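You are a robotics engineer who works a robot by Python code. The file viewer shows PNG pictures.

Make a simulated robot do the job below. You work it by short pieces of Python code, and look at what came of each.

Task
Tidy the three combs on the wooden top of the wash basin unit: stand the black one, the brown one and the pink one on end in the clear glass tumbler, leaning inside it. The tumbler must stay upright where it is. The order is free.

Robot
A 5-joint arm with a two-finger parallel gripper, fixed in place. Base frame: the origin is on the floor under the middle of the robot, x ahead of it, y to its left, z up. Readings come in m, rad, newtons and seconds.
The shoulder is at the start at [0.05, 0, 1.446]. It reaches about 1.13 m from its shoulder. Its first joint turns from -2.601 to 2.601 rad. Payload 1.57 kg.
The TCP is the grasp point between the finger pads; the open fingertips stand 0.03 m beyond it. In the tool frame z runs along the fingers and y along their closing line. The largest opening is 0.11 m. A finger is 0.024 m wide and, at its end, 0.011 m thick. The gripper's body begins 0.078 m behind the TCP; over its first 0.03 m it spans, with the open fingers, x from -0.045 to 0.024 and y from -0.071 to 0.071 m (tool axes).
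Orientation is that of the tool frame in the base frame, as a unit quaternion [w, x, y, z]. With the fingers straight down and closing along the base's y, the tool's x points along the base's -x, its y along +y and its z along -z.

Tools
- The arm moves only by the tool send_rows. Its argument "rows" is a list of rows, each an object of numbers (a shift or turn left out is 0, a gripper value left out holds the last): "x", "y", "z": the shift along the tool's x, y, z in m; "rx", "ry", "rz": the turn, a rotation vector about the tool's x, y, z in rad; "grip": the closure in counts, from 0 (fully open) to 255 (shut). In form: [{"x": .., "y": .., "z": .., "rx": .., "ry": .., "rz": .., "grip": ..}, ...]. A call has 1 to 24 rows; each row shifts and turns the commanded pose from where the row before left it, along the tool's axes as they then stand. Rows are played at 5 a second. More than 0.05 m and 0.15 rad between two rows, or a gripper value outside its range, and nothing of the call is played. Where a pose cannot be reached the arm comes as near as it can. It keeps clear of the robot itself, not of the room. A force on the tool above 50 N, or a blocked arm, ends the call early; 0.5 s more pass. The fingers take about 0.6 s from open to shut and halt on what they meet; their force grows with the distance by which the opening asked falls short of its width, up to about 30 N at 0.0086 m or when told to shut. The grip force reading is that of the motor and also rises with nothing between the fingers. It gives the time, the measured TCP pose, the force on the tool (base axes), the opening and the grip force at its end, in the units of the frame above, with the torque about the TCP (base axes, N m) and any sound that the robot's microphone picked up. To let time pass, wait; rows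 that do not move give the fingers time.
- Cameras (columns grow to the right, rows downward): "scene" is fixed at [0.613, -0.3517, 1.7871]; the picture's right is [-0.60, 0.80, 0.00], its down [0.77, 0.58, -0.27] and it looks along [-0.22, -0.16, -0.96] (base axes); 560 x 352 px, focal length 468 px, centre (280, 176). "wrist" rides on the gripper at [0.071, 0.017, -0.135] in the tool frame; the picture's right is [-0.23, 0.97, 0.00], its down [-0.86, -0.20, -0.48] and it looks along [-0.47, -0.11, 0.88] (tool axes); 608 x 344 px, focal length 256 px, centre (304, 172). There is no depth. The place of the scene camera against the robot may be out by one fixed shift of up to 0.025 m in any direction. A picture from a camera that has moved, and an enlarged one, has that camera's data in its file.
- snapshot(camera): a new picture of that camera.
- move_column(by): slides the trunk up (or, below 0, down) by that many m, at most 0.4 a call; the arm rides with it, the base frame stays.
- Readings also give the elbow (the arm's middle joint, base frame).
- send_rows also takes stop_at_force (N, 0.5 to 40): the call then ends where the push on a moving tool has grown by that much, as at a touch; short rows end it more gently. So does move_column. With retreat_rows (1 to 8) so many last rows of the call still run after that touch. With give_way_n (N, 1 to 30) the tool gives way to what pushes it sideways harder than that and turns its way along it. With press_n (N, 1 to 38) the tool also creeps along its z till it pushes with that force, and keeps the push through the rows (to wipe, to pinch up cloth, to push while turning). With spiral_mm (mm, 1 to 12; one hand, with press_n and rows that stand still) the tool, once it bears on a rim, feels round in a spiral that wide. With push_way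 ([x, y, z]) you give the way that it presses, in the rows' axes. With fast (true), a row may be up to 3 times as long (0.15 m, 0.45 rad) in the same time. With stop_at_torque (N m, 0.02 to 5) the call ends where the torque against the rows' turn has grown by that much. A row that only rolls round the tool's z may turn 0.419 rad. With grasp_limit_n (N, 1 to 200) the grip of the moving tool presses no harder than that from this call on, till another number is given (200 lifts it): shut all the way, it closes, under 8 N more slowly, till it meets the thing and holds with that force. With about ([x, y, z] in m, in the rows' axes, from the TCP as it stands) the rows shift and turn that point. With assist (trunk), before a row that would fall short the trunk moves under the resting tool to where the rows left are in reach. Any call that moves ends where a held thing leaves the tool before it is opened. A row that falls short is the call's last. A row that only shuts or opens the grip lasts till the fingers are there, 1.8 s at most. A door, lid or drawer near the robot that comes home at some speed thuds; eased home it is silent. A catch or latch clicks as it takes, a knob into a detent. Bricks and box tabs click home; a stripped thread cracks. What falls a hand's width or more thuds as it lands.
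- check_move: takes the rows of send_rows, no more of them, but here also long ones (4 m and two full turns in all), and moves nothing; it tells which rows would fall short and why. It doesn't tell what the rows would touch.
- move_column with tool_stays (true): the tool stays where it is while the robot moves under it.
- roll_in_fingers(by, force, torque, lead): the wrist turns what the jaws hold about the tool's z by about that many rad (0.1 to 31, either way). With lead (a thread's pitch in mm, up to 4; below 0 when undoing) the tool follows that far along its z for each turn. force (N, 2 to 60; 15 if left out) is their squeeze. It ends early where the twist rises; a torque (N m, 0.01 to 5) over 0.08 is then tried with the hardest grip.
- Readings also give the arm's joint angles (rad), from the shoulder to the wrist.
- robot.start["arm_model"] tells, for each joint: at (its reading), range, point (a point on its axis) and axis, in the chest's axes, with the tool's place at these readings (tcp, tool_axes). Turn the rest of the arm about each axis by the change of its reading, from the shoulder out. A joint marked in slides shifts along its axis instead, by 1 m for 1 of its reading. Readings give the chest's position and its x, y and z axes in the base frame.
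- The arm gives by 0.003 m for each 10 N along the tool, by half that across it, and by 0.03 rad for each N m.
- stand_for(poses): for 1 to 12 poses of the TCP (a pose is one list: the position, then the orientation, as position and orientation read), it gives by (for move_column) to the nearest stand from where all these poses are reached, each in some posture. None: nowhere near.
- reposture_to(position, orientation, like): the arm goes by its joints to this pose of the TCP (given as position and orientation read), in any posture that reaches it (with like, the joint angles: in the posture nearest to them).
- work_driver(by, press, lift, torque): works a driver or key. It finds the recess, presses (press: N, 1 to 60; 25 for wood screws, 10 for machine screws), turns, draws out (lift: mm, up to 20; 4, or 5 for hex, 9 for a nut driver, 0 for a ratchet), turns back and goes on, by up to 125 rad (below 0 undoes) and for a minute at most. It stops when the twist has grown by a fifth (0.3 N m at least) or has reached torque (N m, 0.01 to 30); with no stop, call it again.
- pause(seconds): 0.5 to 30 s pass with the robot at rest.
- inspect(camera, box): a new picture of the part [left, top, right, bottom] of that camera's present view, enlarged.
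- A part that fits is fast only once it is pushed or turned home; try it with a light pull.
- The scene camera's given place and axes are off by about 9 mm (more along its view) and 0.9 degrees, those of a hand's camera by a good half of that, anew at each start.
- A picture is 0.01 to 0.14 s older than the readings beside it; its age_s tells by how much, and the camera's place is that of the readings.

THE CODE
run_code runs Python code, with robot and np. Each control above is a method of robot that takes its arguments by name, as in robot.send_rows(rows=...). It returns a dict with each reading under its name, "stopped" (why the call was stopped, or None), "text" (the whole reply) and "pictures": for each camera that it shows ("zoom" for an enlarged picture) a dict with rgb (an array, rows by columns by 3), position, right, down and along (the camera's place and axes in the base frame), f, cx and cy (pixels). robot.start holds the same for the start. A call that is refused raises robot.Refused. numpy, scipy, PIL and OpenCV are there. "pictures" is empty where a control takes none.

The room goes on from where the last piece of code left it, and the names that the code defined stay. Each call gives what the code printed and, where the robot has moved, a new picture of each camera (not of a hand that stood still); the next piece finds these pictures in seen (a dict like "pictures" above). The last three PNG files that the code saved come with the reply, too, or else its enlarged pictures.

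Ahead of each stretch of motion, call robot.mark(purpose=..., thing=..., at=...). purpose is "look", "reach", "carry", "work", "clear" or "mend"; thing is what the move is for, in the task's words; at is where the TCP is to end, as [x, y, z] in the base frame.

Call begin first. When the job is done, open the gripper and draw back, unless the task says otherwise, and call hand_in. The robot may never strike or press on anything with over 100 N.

Request:
begin()

```text
The code runs in /workdir/runs/start0.
t: 0.0
position: [0.4818, -0.3401, 1.2079]
orientation: [0.0, 0.0, 1.0, -0.001]
wrist_force: [-0.2, 0.7, 0.0]
torque: [0.0, 0.02, 0.0]
finger_gap: 0.1099
grasp_force: 0.1
joint angles: [0.668, 0.0, 0.0, 0.03, 0.0, -1.571, -0.668]
elbow: [0.4003, -0.2779, 1.447]
trunk travel left (down, up): [-0.941, 0.029]
chest position: [0.0005, -0.0005, 1.4453]
chest axes: [[1.0, 0.0, 0.0], [0.0, 1.0, 0.0], [0.0, 0.0, 1.0]]
at 0 s; pictures: scene, wrist
```

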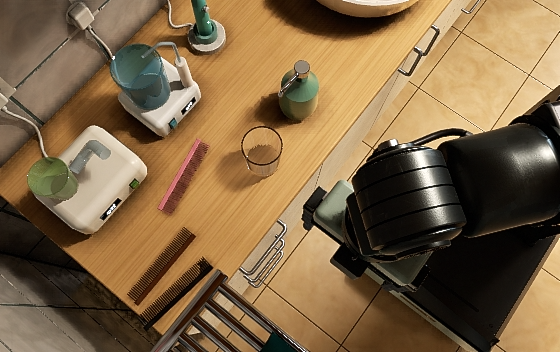

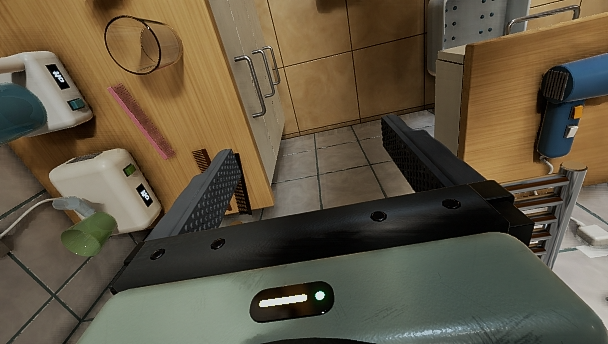

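```python
import json
for k,v in robot.start.items():
    if k!='pictures': print(k, v)
for k,p in robot.start['pictures'].items():
    print(k, {a:b for a,b in p.items() if a!='rgb'}, p['rgb'].shape)
z1=robot.inspect(camera='scene', box=[110,200,250,340])
z2=robot.inspect(camera='scene', box=[140,110,300,230])
z3=robot.inspect(camera='wrist', box=[80,0,290,230])
```

```text
stopped None
text t: 0.0
position: [0.4818, -0.3401, 1.2079]
orientation: [0.0, 0.0, 1.0, -0.001]
wrist_force: [-0.2, 0.7, 0.0]
torque: [0.0, 0.02, 0.0]
finger_gap: 0.1099
grasp_force: 0.1
joint angles: [0.668, 0.0, 0.0, 0.03, 0.0, -1.571, -0.668]
elbow: [0.4003, -0.2779, 1.447]
trunk travel left (down, up): [-0.941, 0.029]
chest position: [0.0005, -0.0005, 1.4453]
chest axes: [[1.0, 0.0, 0.0], [0.0, 1.0, 0.0], [0.0, 0.0, 1.0]]
t 0.0
position [0.4818, -0.3401, 1.2079]
orientation [0.0, 0.0, 1.0, -0.001]
wrist_force [-0.2, 0.7, 0.0]
torque [0.0, 0.02, 0.0]
finger_gap 0.1099
grasp_force 0.1
joint angles [0.668, 0.0, 0.0, 0.03, 0.0, -1.571, -0.668]
elbow [0.4003, -0.2779, 1.447]
trunk travel left (down, up) [-0.941, 0.029]
chest position [0.0005, -0.0005, 1.4453]
chest axes [[1.0, 0.0, 0.0], [0.0, 1.0, 0.0], [0.0, 0.0, 1.0]]
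arm_model {'at': [0.66794, 0.00017, 0.0, 0.02967, -0.00017, -1.5708, -0.66794], 'range': [[-2.56563, 2.56563], [0.0, 0.0], [0.0, 0.0], [0.0, 0.38397], [-2.86234, 2.86234], [-2.00713, 2.00713], [-3.00197, 3.00197]], 'point': [[0.05, 0.0, -0.1098], [0.05, 0.0, 0.0002], [0.364, -0.2477, 0.0002], [0.403, -0.2785, 0.0002], [0.403, -0.2785, 0.0002], [0.4815, -0.3404, 0.0002], [0.4815, -0.3404, -0.0648]], 'axis': [[0.0, 0.0, -1.0], [0.0, 0.0, 0.0], [0.0, 0.0, 0.0], [0.7851, -0.6194, 0.0], [0.7851, -0.6194, 0.0], [-0.6194, -0.7851, 0.0001], [-0.0001, -0.0001, -1.0]], 'slides': [False, False, False, True, False, False, False], 'tcp': [0.4815, -0.3404, -0.2378], 'tool_axes': [[-1.0, 0.0, 0.0001], [0.0, 1.0, -0.0001], [-0.0001, -0.0001, -1.0]]}
scene {'position': array([ 0.613 , -0.3517,  1.7871]), 'right': array([-0.6046,  0.7965,  0.    ]), 'down': array([ 0.7665,  0.5818, -0.2719]), 'along': array([-0.2166, -0.1644, -0.9623]), 'f': 468.3, 'cx': 280.0, 'cy': 176.0, 'age_s': 0.088} (352, 560, 3)
wrist {'position': array([ 0.4105, -0.3224,  1.3433]), 'right': array([0.2274, 0.9737, 0.0016]), 'down': array([ 0.8552, -0.2006,  0.478 ]), 'along': array([ 0.4658, -0.1073, -0.8783]), 'f': 256.1, 'cx': 304.0, 'cy': 172.0, 'age_s': 0.078} (344, 608, 3)
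at 0 s; pictures: 002_zoom.png, 003_zoom.png, 004_zoom.png
```

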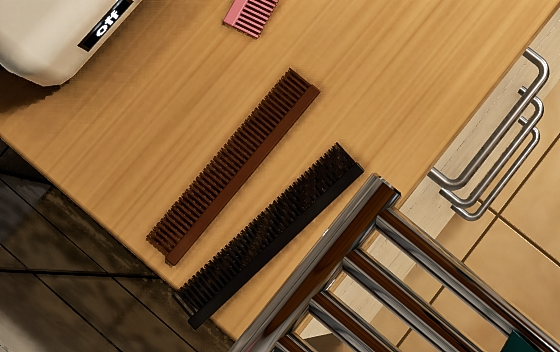

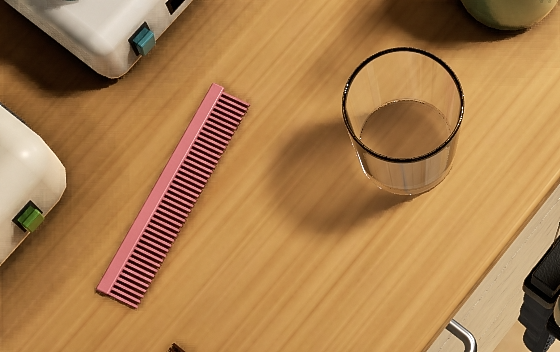

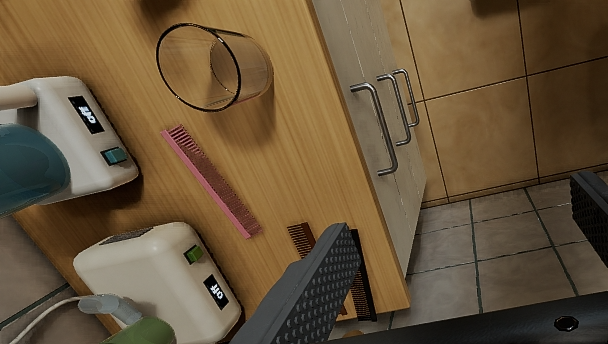

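```python
from scipy.spatial.transform import Rotation as Rot
from PIL import Image
import cv2
np.set_printoptions(precision=4, suppress=True)
Z1=z1['pictures']['zoom'];Z2=z2['pictures']['zoom'];Z3=z3['pictures']['zoom']
S0=robot.start['pictures']['scene'];W0=robot.start['pictures']['wrist']
for Z in (Z1,Z2,Z3): print({a:b for a,b in Z.items() if a!='rgb'})
def ray(P,u,v):
    d=np.array(P['along'])+np.array(P['right'])*(u-P['cx'])/P['f']+np.array(P['down'])*(v-P['cy'])/P['f']
    return np.array(P['position']), d/np.linalg.norm(d)
def onz(P,u,v,z):
    o,d=ray(P,u,v); return o+d*(z-o[2])/d[2]
def proj(P,X):
    d=np.array(X)-np.array(P['position']); w=d@np.array(P['along'])
    return np.stack([P['cx']+P['f']*(d@np.array(P['right']))/w, P['cy']+P['f']*(d@np.array(P['down']))/w],-1)
def tri(*obs):
    A=np.zeros((3,3));b=np.zeros(3);rs=[]
    for P,u,v in obs:
        o,d=ray(P,u,v);M=np.eye(3)-np.outer(d,d);A+=M;b+=M@o;rs.append((o,d))
    X=np.linalg.solve(A,b)
    return X,[round(float(np.linalg.norm(np.cross(X-o,d))),4) for o,d in rs]
print('pink a',tri((Z2,213,84),(Z3,162,133)))
print('pink b',tri((Z2,97,291),(Z3,248,238)))
print('pink c',tri((Z2,250,104),(Z3,182,124)))
print('pink d',tri((Z2,137,308),(Z3,261,229)))
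print('rim',tri((Z2,403,103),(Z3,199,67)))
print('brown',tri((Z1,291,68),(Z3,288,227)))
print('green sw',tri((Z2,30,216),(Z3,193,255)))
print('blue sw',tri((Z2,143,40),(Z3,114,156)))
Image.fromarray(S0['rgb']).resize((1680,1056),Image.LANCZOS).save('s.png')
Image.fromarray(W0['rgb']).resize((1824,1032),Image.LANCZOS).save('w.png')
```

```text
{'position': array([ 0.613 , -0.3517,  1.7871]), 'right': array([-0.6046,  0.7965,  0.    ]), 'down': array([ 0.7665,  0.5818, -0.2719]), 'along': array([-0.2166, -0.1644, -0.9623]), 'f': 1177.5, 'cx': 531.4, 'cy': -60.3, 'age_s': 0.088}
{'position': array([ 0.613 , -0.3517,  1.7871]), 'right': array([-0.6046,  0.7965,  0.    ]), 'down': array([ 0.7665,  0.5818, -0.2719]), 'along': array([-0.2166, -0.1644, -0.9623]), 'f': 1373.8, 'cx': 456.0, 'cy': 193.6, 'age_s': 0.088}
{'position': array([ 0.4105, -0.3224,  1.3433]), 'right': array([0.2274, 0.9737, 0.0016]), 'down': array([ 0.8552, -0.2006,  0.478 ]), 'along': array([ 0.4658, -0.1073, -0.8783]), 'f': 383.1, 'cx': 454.7, 'cy': 257.3, 'age_s': 0.078}
pink a (array([ 0.4262, -0.7235,  0.8069]), [0.0097, 0.0097])
pink b (array([ 0.6014, -0.6967,  0.7879]), [0.0103, 0.0103])
pink c (array([ 0.4218, -0.6911,  0.8064]), [0.0096, 0.0096])
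pink d (array([ 0.5918, -0.6651,  0.7916]), [0.0124, 0.0124])
rim (array([ 0.3759, -0.5746,  0.9051]), [0.01, 0.01])
brown (array([ 0.5968, -0.6245,  0.7904]), [0.0101, 0.0101])
green sw (array([ 0.5895, -0.7503,  0.8447]), [0.0096, 0.0096])
blue sw (array([ 0.4374, -0.7731,  0.8432]), [0.0097, 0.0097])
at 0 s; pictures: s.png, w.png
```

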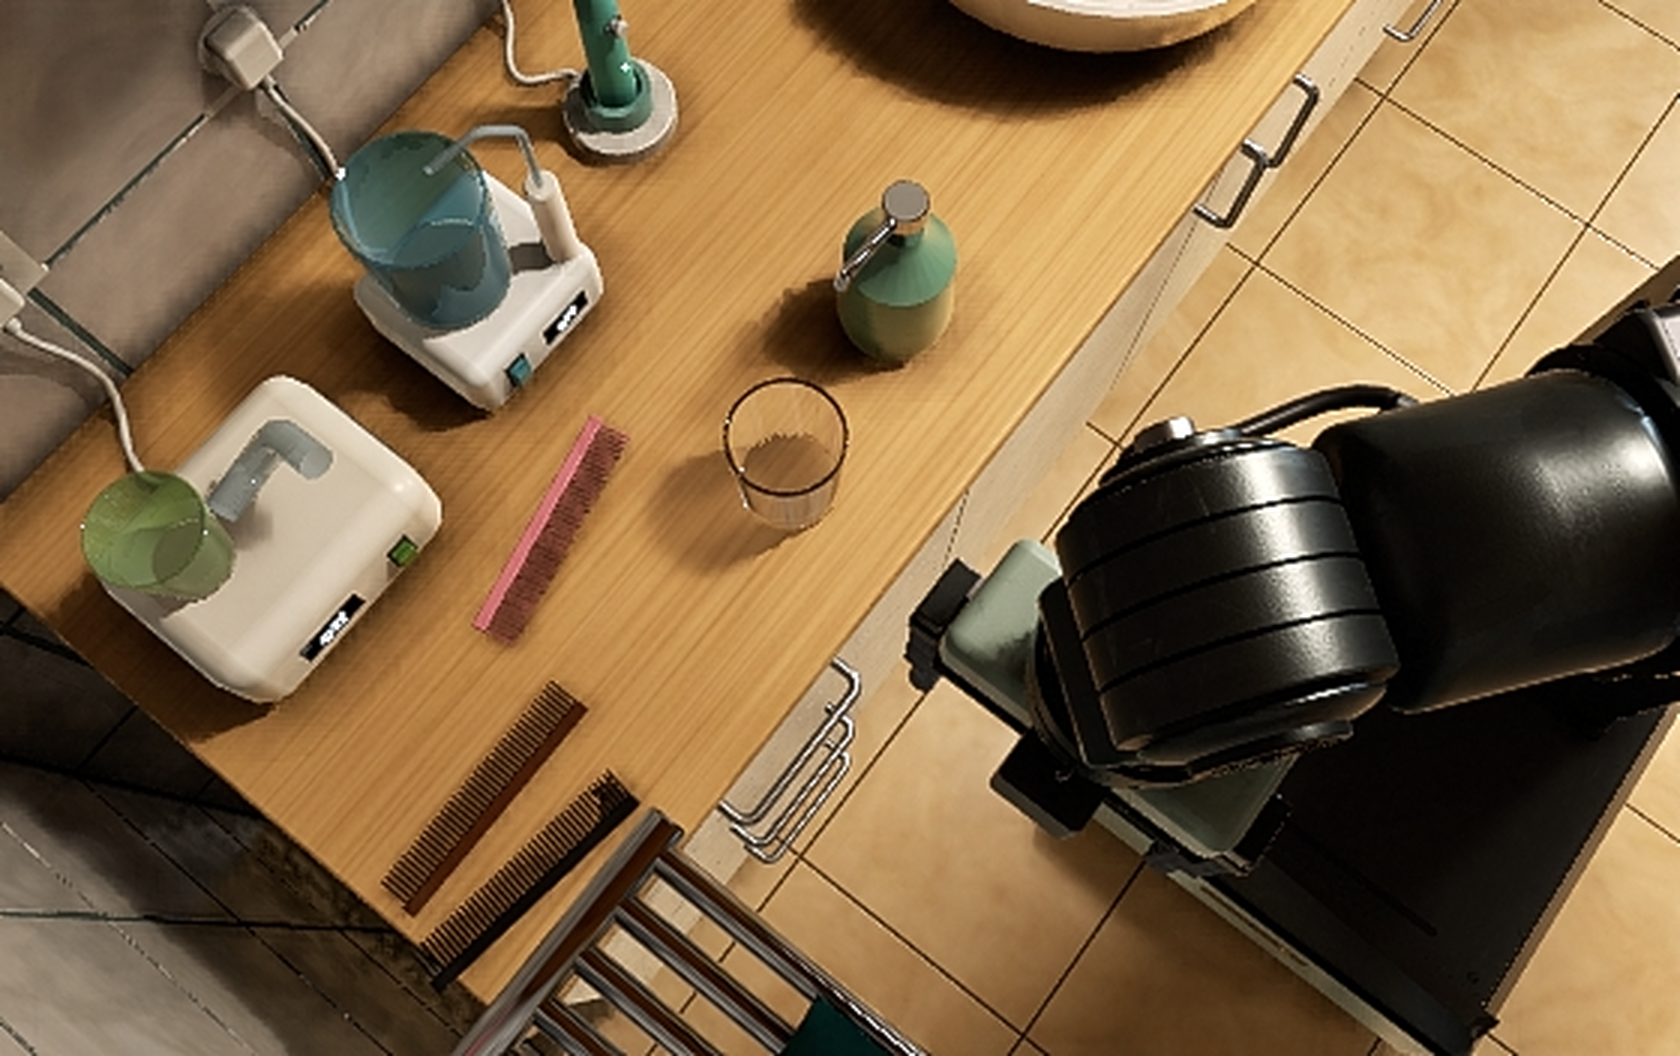

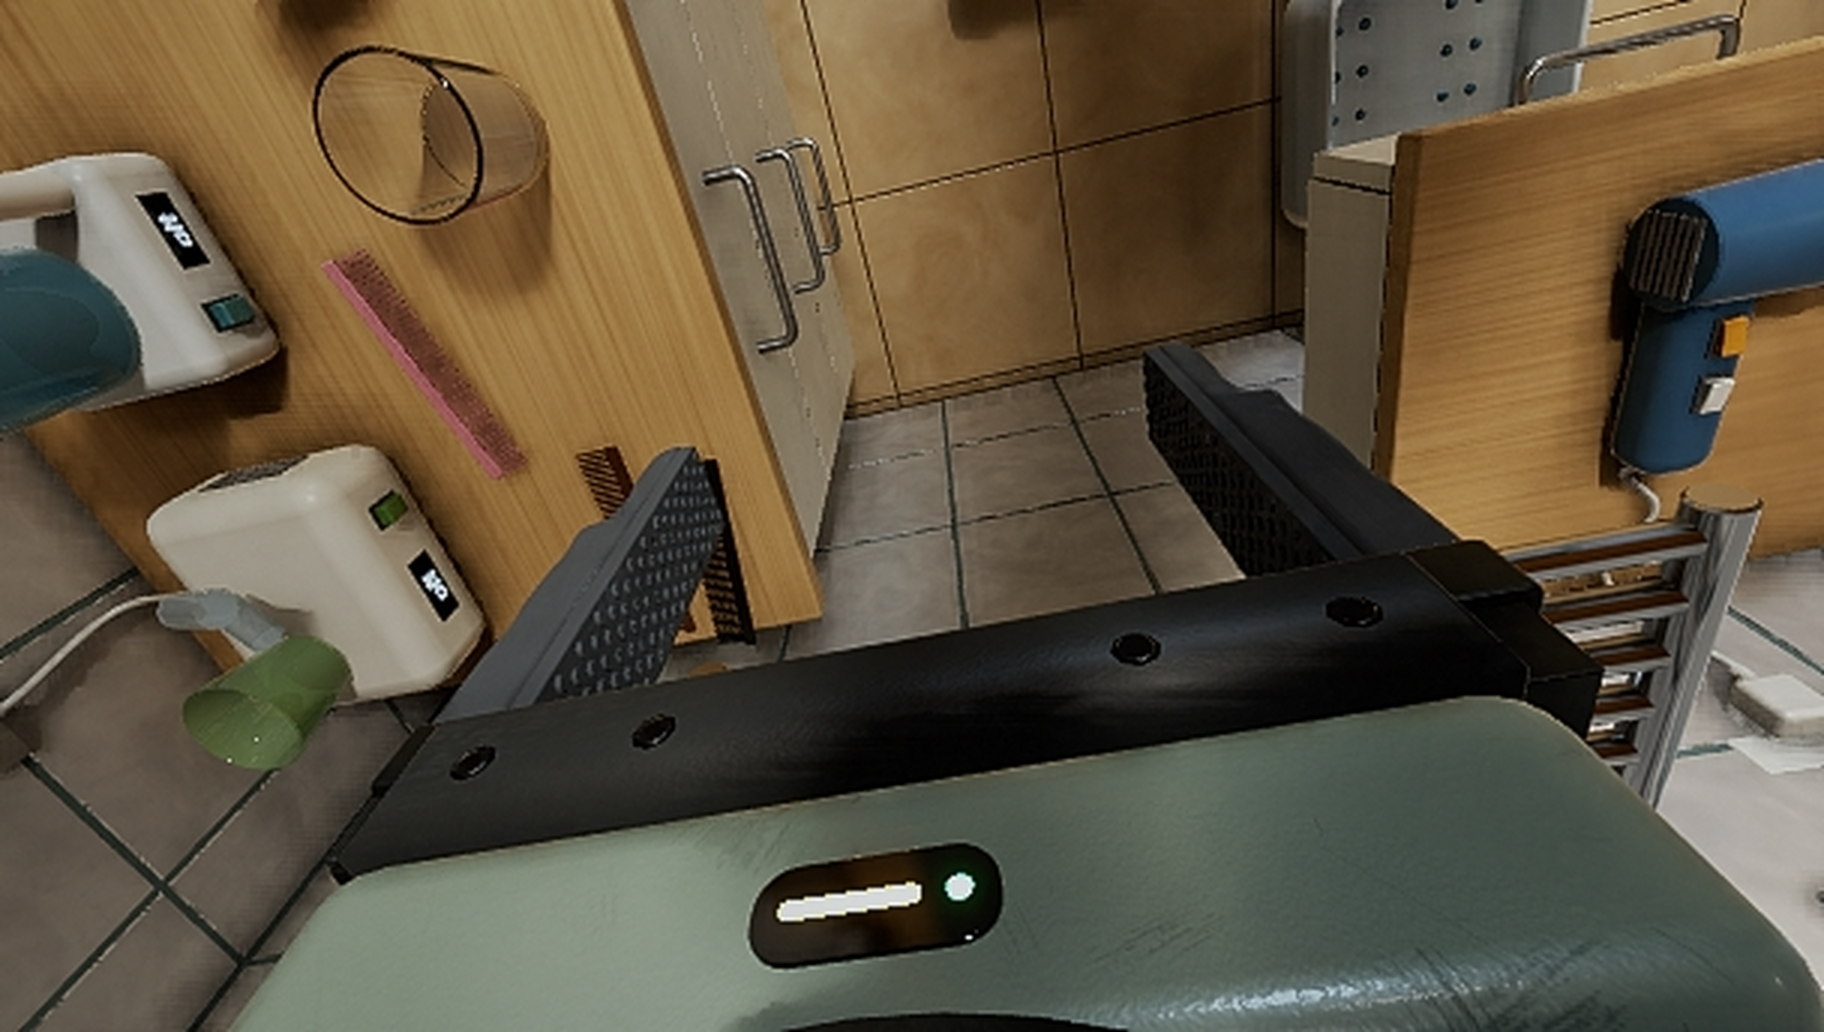

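```python
def q2R(q): return Rot.from_quat([q[1],q[2],q[3],q[0]]).as_matrix()
def R2q(R):
    q=Rot.from_matrix(R).as_quat(); return [float(q[3]),float(q[0]),float(q[1]),float(q[2])]
def toolR(yaw,tilt):
    # yaw: heading of the comb's long way (deg); tilt>0: fingers point toward that heading
    R0=np.diag([-1.,1,-1])
    return Rot.from_euler('z',yaw,degrees=True).as_matrix()@Rot.from_euler('y',-tilt,degrees=True).as_matrix()@R0
def mkrows(p0,R0,poses,grips=None):
    rows=[];p=np.array(p0,float);R=R0
    for i,(p1,R1) in enumerate(poses):
        d=R.T@(np.array(p1)-p); r=Rot.from_matrix(R.T@R1).as_rotvec()
        row=dict(x=float(d[0]),y=float(d[1]),z=float(d[2]),rx=float(r[0]),ry=float(r[1]),rz=float(r[2]))
        if grips is not None and grips[i] is not None: row['grip']=float(grips[i])
        rows.append(row);p=np.array(p1,float);R=R1
    return rows
def line(p0,R0,p1,R1,n,ease=True):
    out=[];rv=Rot.from_matrix(R0.T@R1).as_rotvec()
    for i in range(1,n+1):
        s=i/n
        if ease: s=0.5*s+0.5*(3*s*s-2*s**3)
        out.append((np.array(p0)+(np.array(p1)-np.array(p0))*s, R0@Rot.from_rotvec(rv*s).as_matrix()))
    return out
last=robot.start
p0=np.array(last['position']);R0=q2R(last['orientation'])
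rows=mkrows(p0,R0,line(p0,R0,[0.44,-0.70,0.95],toolR(9,0),14))
print(robot.check_move(rows=rows)['text'])
rows=mkrows(p0,R0,line(p0,R0,p0+[0,0,-0.3],R0,15,False))
print(robot.check_move(rows=rows)['text'])
print(robot.stand_for(poses=[[0.44,-0.70,0.83]+R2q(toolR(9,0))]))
print(robot.stand_for(poses=[[0.44,-0.70,0.83]+R2q(toolR(9,0)),[0.44,-0.70,0.88]+R2q(toolR(9,0))]))
print(robot.stand_for(poses=[[0.44,-0.70,0.83]+R2q(toolR(9,0)),[0.44,-0.70,1.0]+R2q(toolR(9,0))]))
print(robot.stand_for(poses=[[0.38,-0.57,0.97]+R2q(toolR(63,-70))]))
```

```text
would fall short: row 1, 2, 3, 4, 5, 6, 7, 8, 9, 10, 11, 12, 13, 14 (row 1: the arm can't take that pose from this posture; short by 0.018 m and 0.0 rad; no clear posture reaches the last pose from here; with assist the robot looks for a place from which the rows are in reach)
would fall short: row 1, 2, 3, 4, 5, 6, 7, 8, 9, 10, 11, 12, 13, 14, 15 (row 1: the arm can't take that pose from this posture; short by 0.02 m and 0.0 rad; the last pose is in reach with the trunk moved by -0.3 m; with assist the robot looks for a place from which the rows are in reach)
{'stopped': None, 'text': 'by: None', 'by': None, 'pictures': {}}
{'stopped': None, 'text': 'by: None', 'by': None, 'pictures': {}}
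{'stopped': None, 'text': 'by: None', 'by': None, 'pictures': {}}
{'stopped': None, 'text': 'by: None', 'by': None, 'pictures': {}}
at 0 s; pictures: scene, wrist
```

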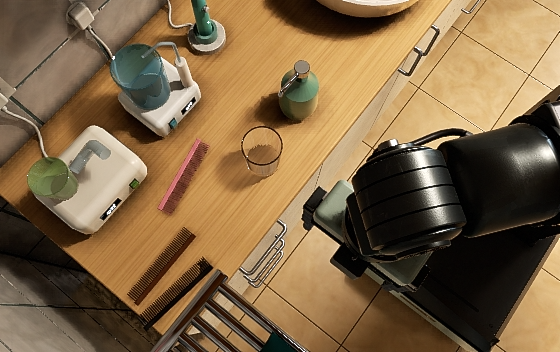

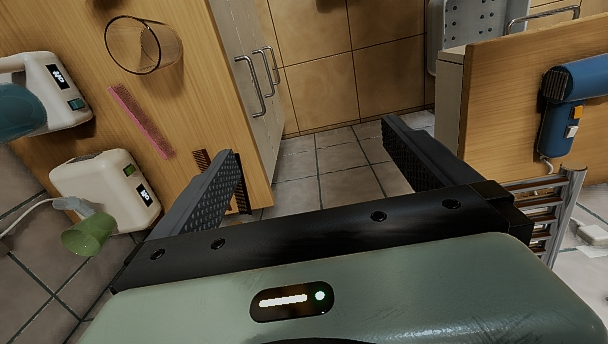

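```python
AM=robot.start['arm_model']
def fk(q,chest):
    p=np.array(AM['tcp']);R=np.array(AM['tool_axes']).T
    for i in reversed(range(7)):
        dq=q[i]-AM['at'][i];a=np.array(AM['axis'][i]);c=np.array(AM['point'][i])
        if np.linalg.norm(a)<0.5: continue
        if AM['slides'][i]: p=p+a*dq
        else:
            M=Rot.from_rotvec(a*dq).as_matrix();p=c+M@(p-c);R=M@R
    return p+np.array(chest),R
LW=0.238
def ik(p,R):
    w=np.array(p)-LW*R[:,2]
    d=w[:2]-[0.0505,-0.0005];r=np.linalg.norm(d);az=np.arctan2(d[1],d[0])
    e=np.array([np.cos(az),np.sin(az),0]);l=np.array([-np.sin(az),np.cos(az),0])
    z=R[:,2]
    q6=-np.arccos(z@e);q5=np.arctan2(z@l,-z[2])
    q=np.array([-az,0,0,r-0.5496+0.02967,q5,q6,0.]);ch=[0.0005,-0.0005,w[2]-0.0002]
    _,Rq=fk(q,ch);M=Rq.T@R;q[6]=np.arctan2(M[1,0],M[0,0])
    return q,w
print(ik(p0,R0))
for P,R in [([0.44,-0.70,0.83],toolR(9,0)),([0.62,-0.585,0.83],toolR(9,0)),([0.38,-0.57,0.97],toolR(63,-70)),([0.39,-0.55,0.97],toolR(63,-90))]:
    q,w=ik(P,R);print(q,w,fk(q,[0.0005,-0.0005,w[2]])[0])
rows=mkrows(p0,R0,line(p0,R0,[0.44,-0.70,p0[2]],toolR(9,0),14))
print(robot.check_move(rows=rows)['text'])
for dz in (0.001,0.002,0.004,0.006,0.01):
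    print(dz,robot.check_move(rows=[dict(z=dz)])['text'])
for z in (0.8079,0.8279,0.8579):
    print(robot.stand_for(poses=[[0.44,-0.70,z]+R2q(toolR(9,0))])['text'])
a=robot.inspect(camera='scene', box=[150,130,220,220])
b=robot.inspect(camera='scene', box=[230,118,295,185])
c=robot.inspect(camera='wrist', box=[95,5,195,85])
ZP=a['pictures']['zoom'];ZT=b['pictures']['zoom'];ZTW=c['pictures']['zoom']
```

```text
(array([ 0.6663,  0.    ,  0.    ,  0.0287, -0.0016, -1.5696, -0.6663]), array([ 0.4818, -0.3396,  1.4459]))
[ 1.0627  0.      0.      0.2807  0.     -1.5708 -1.2198] [ 0.44  -0.7    1.068] [ 0.44   -0.7     0.8302]
[ 0.7984  0.      0.      0.2961  0.     -1.5708 -0.9555] [ 0.62  -0.585  1.068] [ 0.62   -0.585   0.8302]
[ 0.7097  0.      0.      0.0483 -1.2124 -1.347  -1.6537] [ 0.4815 -0.3707  1.0514] [ 0.38   -0.57    0.9702]
[ 0.646   0.      0.      0.0406 -1.5708 -1.396  -1.5708] [ 0.498  -0.3379  0.97  ] [ 0.39   -0.55    0.9701]
every row is in reach
0.001 every row is in reach
0.002 every row is in reach
0.004 would fall short: row 1 (row 1: the arm can't take that pose from this posture; short by 0.004 m and 0.0 rad; no clear posture reaches the last pose from here; with assist the robot looks for a place from which the rows are in reach)
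0.006 would fall short: row 1 (row 1: the arm can't take that pose from this posture; short by 0.006 m and 0.0 rad; no clear posture reaches the last pose from here; with assist the robot looks for a place from which the rows are in reach)
0.01 would fall short: row 1 (row 1: the arm can't take that pose from this posture; short by 0.01 m and 0.0 rad; no clear posture reaches the last pose from here; with assist the robot looks for a place from which the rows are in reach)
by: -0.4
by: None
by: None
at 0 s; pictures: scene, wrist, 021_zoom.png, 022_zoom.png, 023_zoom.png
```

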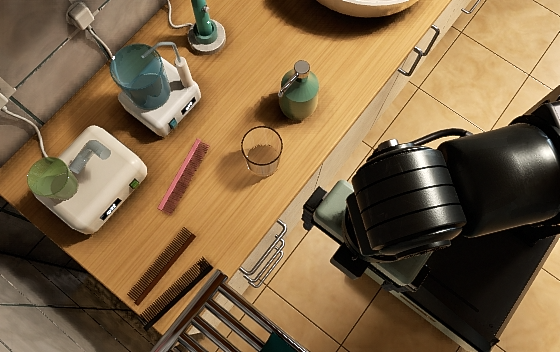

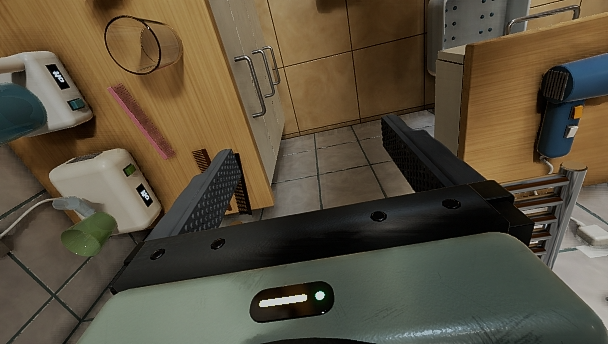

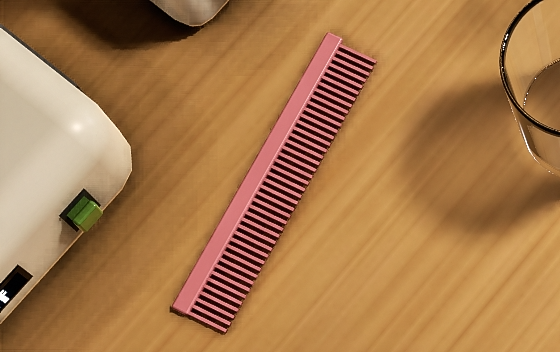

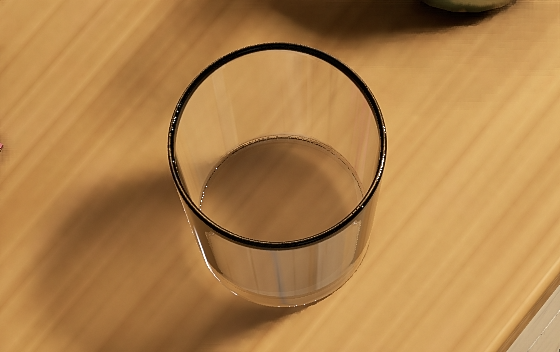

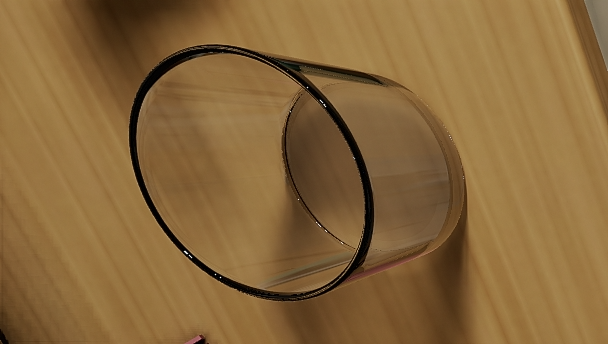

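```python
def hires(cam,nx=3,ny=3):
    # stitch enlarged views to one sharp picture
    W,H=(560,352) if cam=='scene' else (608,344)
    k=nx;out=np.zeros((H*k,W*k,3),np.uint8);base=None
    f0=(S0 if cam=='scene' else W0)['f']
    for j in range(ny):
        for i in range(nx):
            z=robot.inspect(camera=cam,box=[W*i/nx,H*j/ny,W*(i+1)/nx,H*(j+1)/ny])['pictures']['zoom']
            out[j*H:(j+1)*H,i*W:(i+1)*W]=z['rgb']
            if base is None: base=dict(z)
            lastz=z
    base['rgb']=out
    print(base['f'],base['cx'],base['cy'],lastz['f'],lastz['cx']+(nx-1)*W,lastz['cy']+(ny-1)*H)
    return base
HS0=hires('scene',4,4);HW0=hires('wrist',4,4);st0=robot.start
robot.mark(purpose='reach',thing='pink comb',at=[0.445,-0.70,0.83])
last=robot.move_column(by=-0.2);print(last['text']);st1=last
HW1=hires('wrist',4,4);HS1=hires('scene',4,4)
Image.fromarray(HW0['rgb']).save('a.png');Image.fromarray(HW1['rgb']).save('b.png');Image.fromarray(HS1['rgb']).save('c.png')
```

```text
1873.3 1120.0 704.0 1873.3 1120.0 704.0
1024.4 1216.0 688.0 1024.4 1216.0 688.0
t: 2.8
position: [0.4803, -0.3415, 1.008]
orientation: [0.0, 0.0, 1.0, -0.001]
wrist_force: [0.2, 0.2, 0.2]
torque: [0.0, -0.03, -0.03]
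finger_gap: 0.1099
grasp_force: 0.2
joint angles: [0.668, 0.0, 0.0, 0.03, 0.0, -1.571, -0.668]
elbow: [0.4025, -0.2758, 1.246]
trunk travel left (down, up): [-0.741, 0.229]
chest position: [-0.0002, 0.0011, 1.2466]
chest axes: [[1.0, 0.0, 0.0], [0.0, 1.0, 0.0], [0.0, 0.0, 1.0]]
1024.4 1216.0 688.0 1024.4 1216.0 688.0
1873.3 1120.0 704.0 1873.3 1120.0 704.0
at 3 s; pictures: scene, wrist
```

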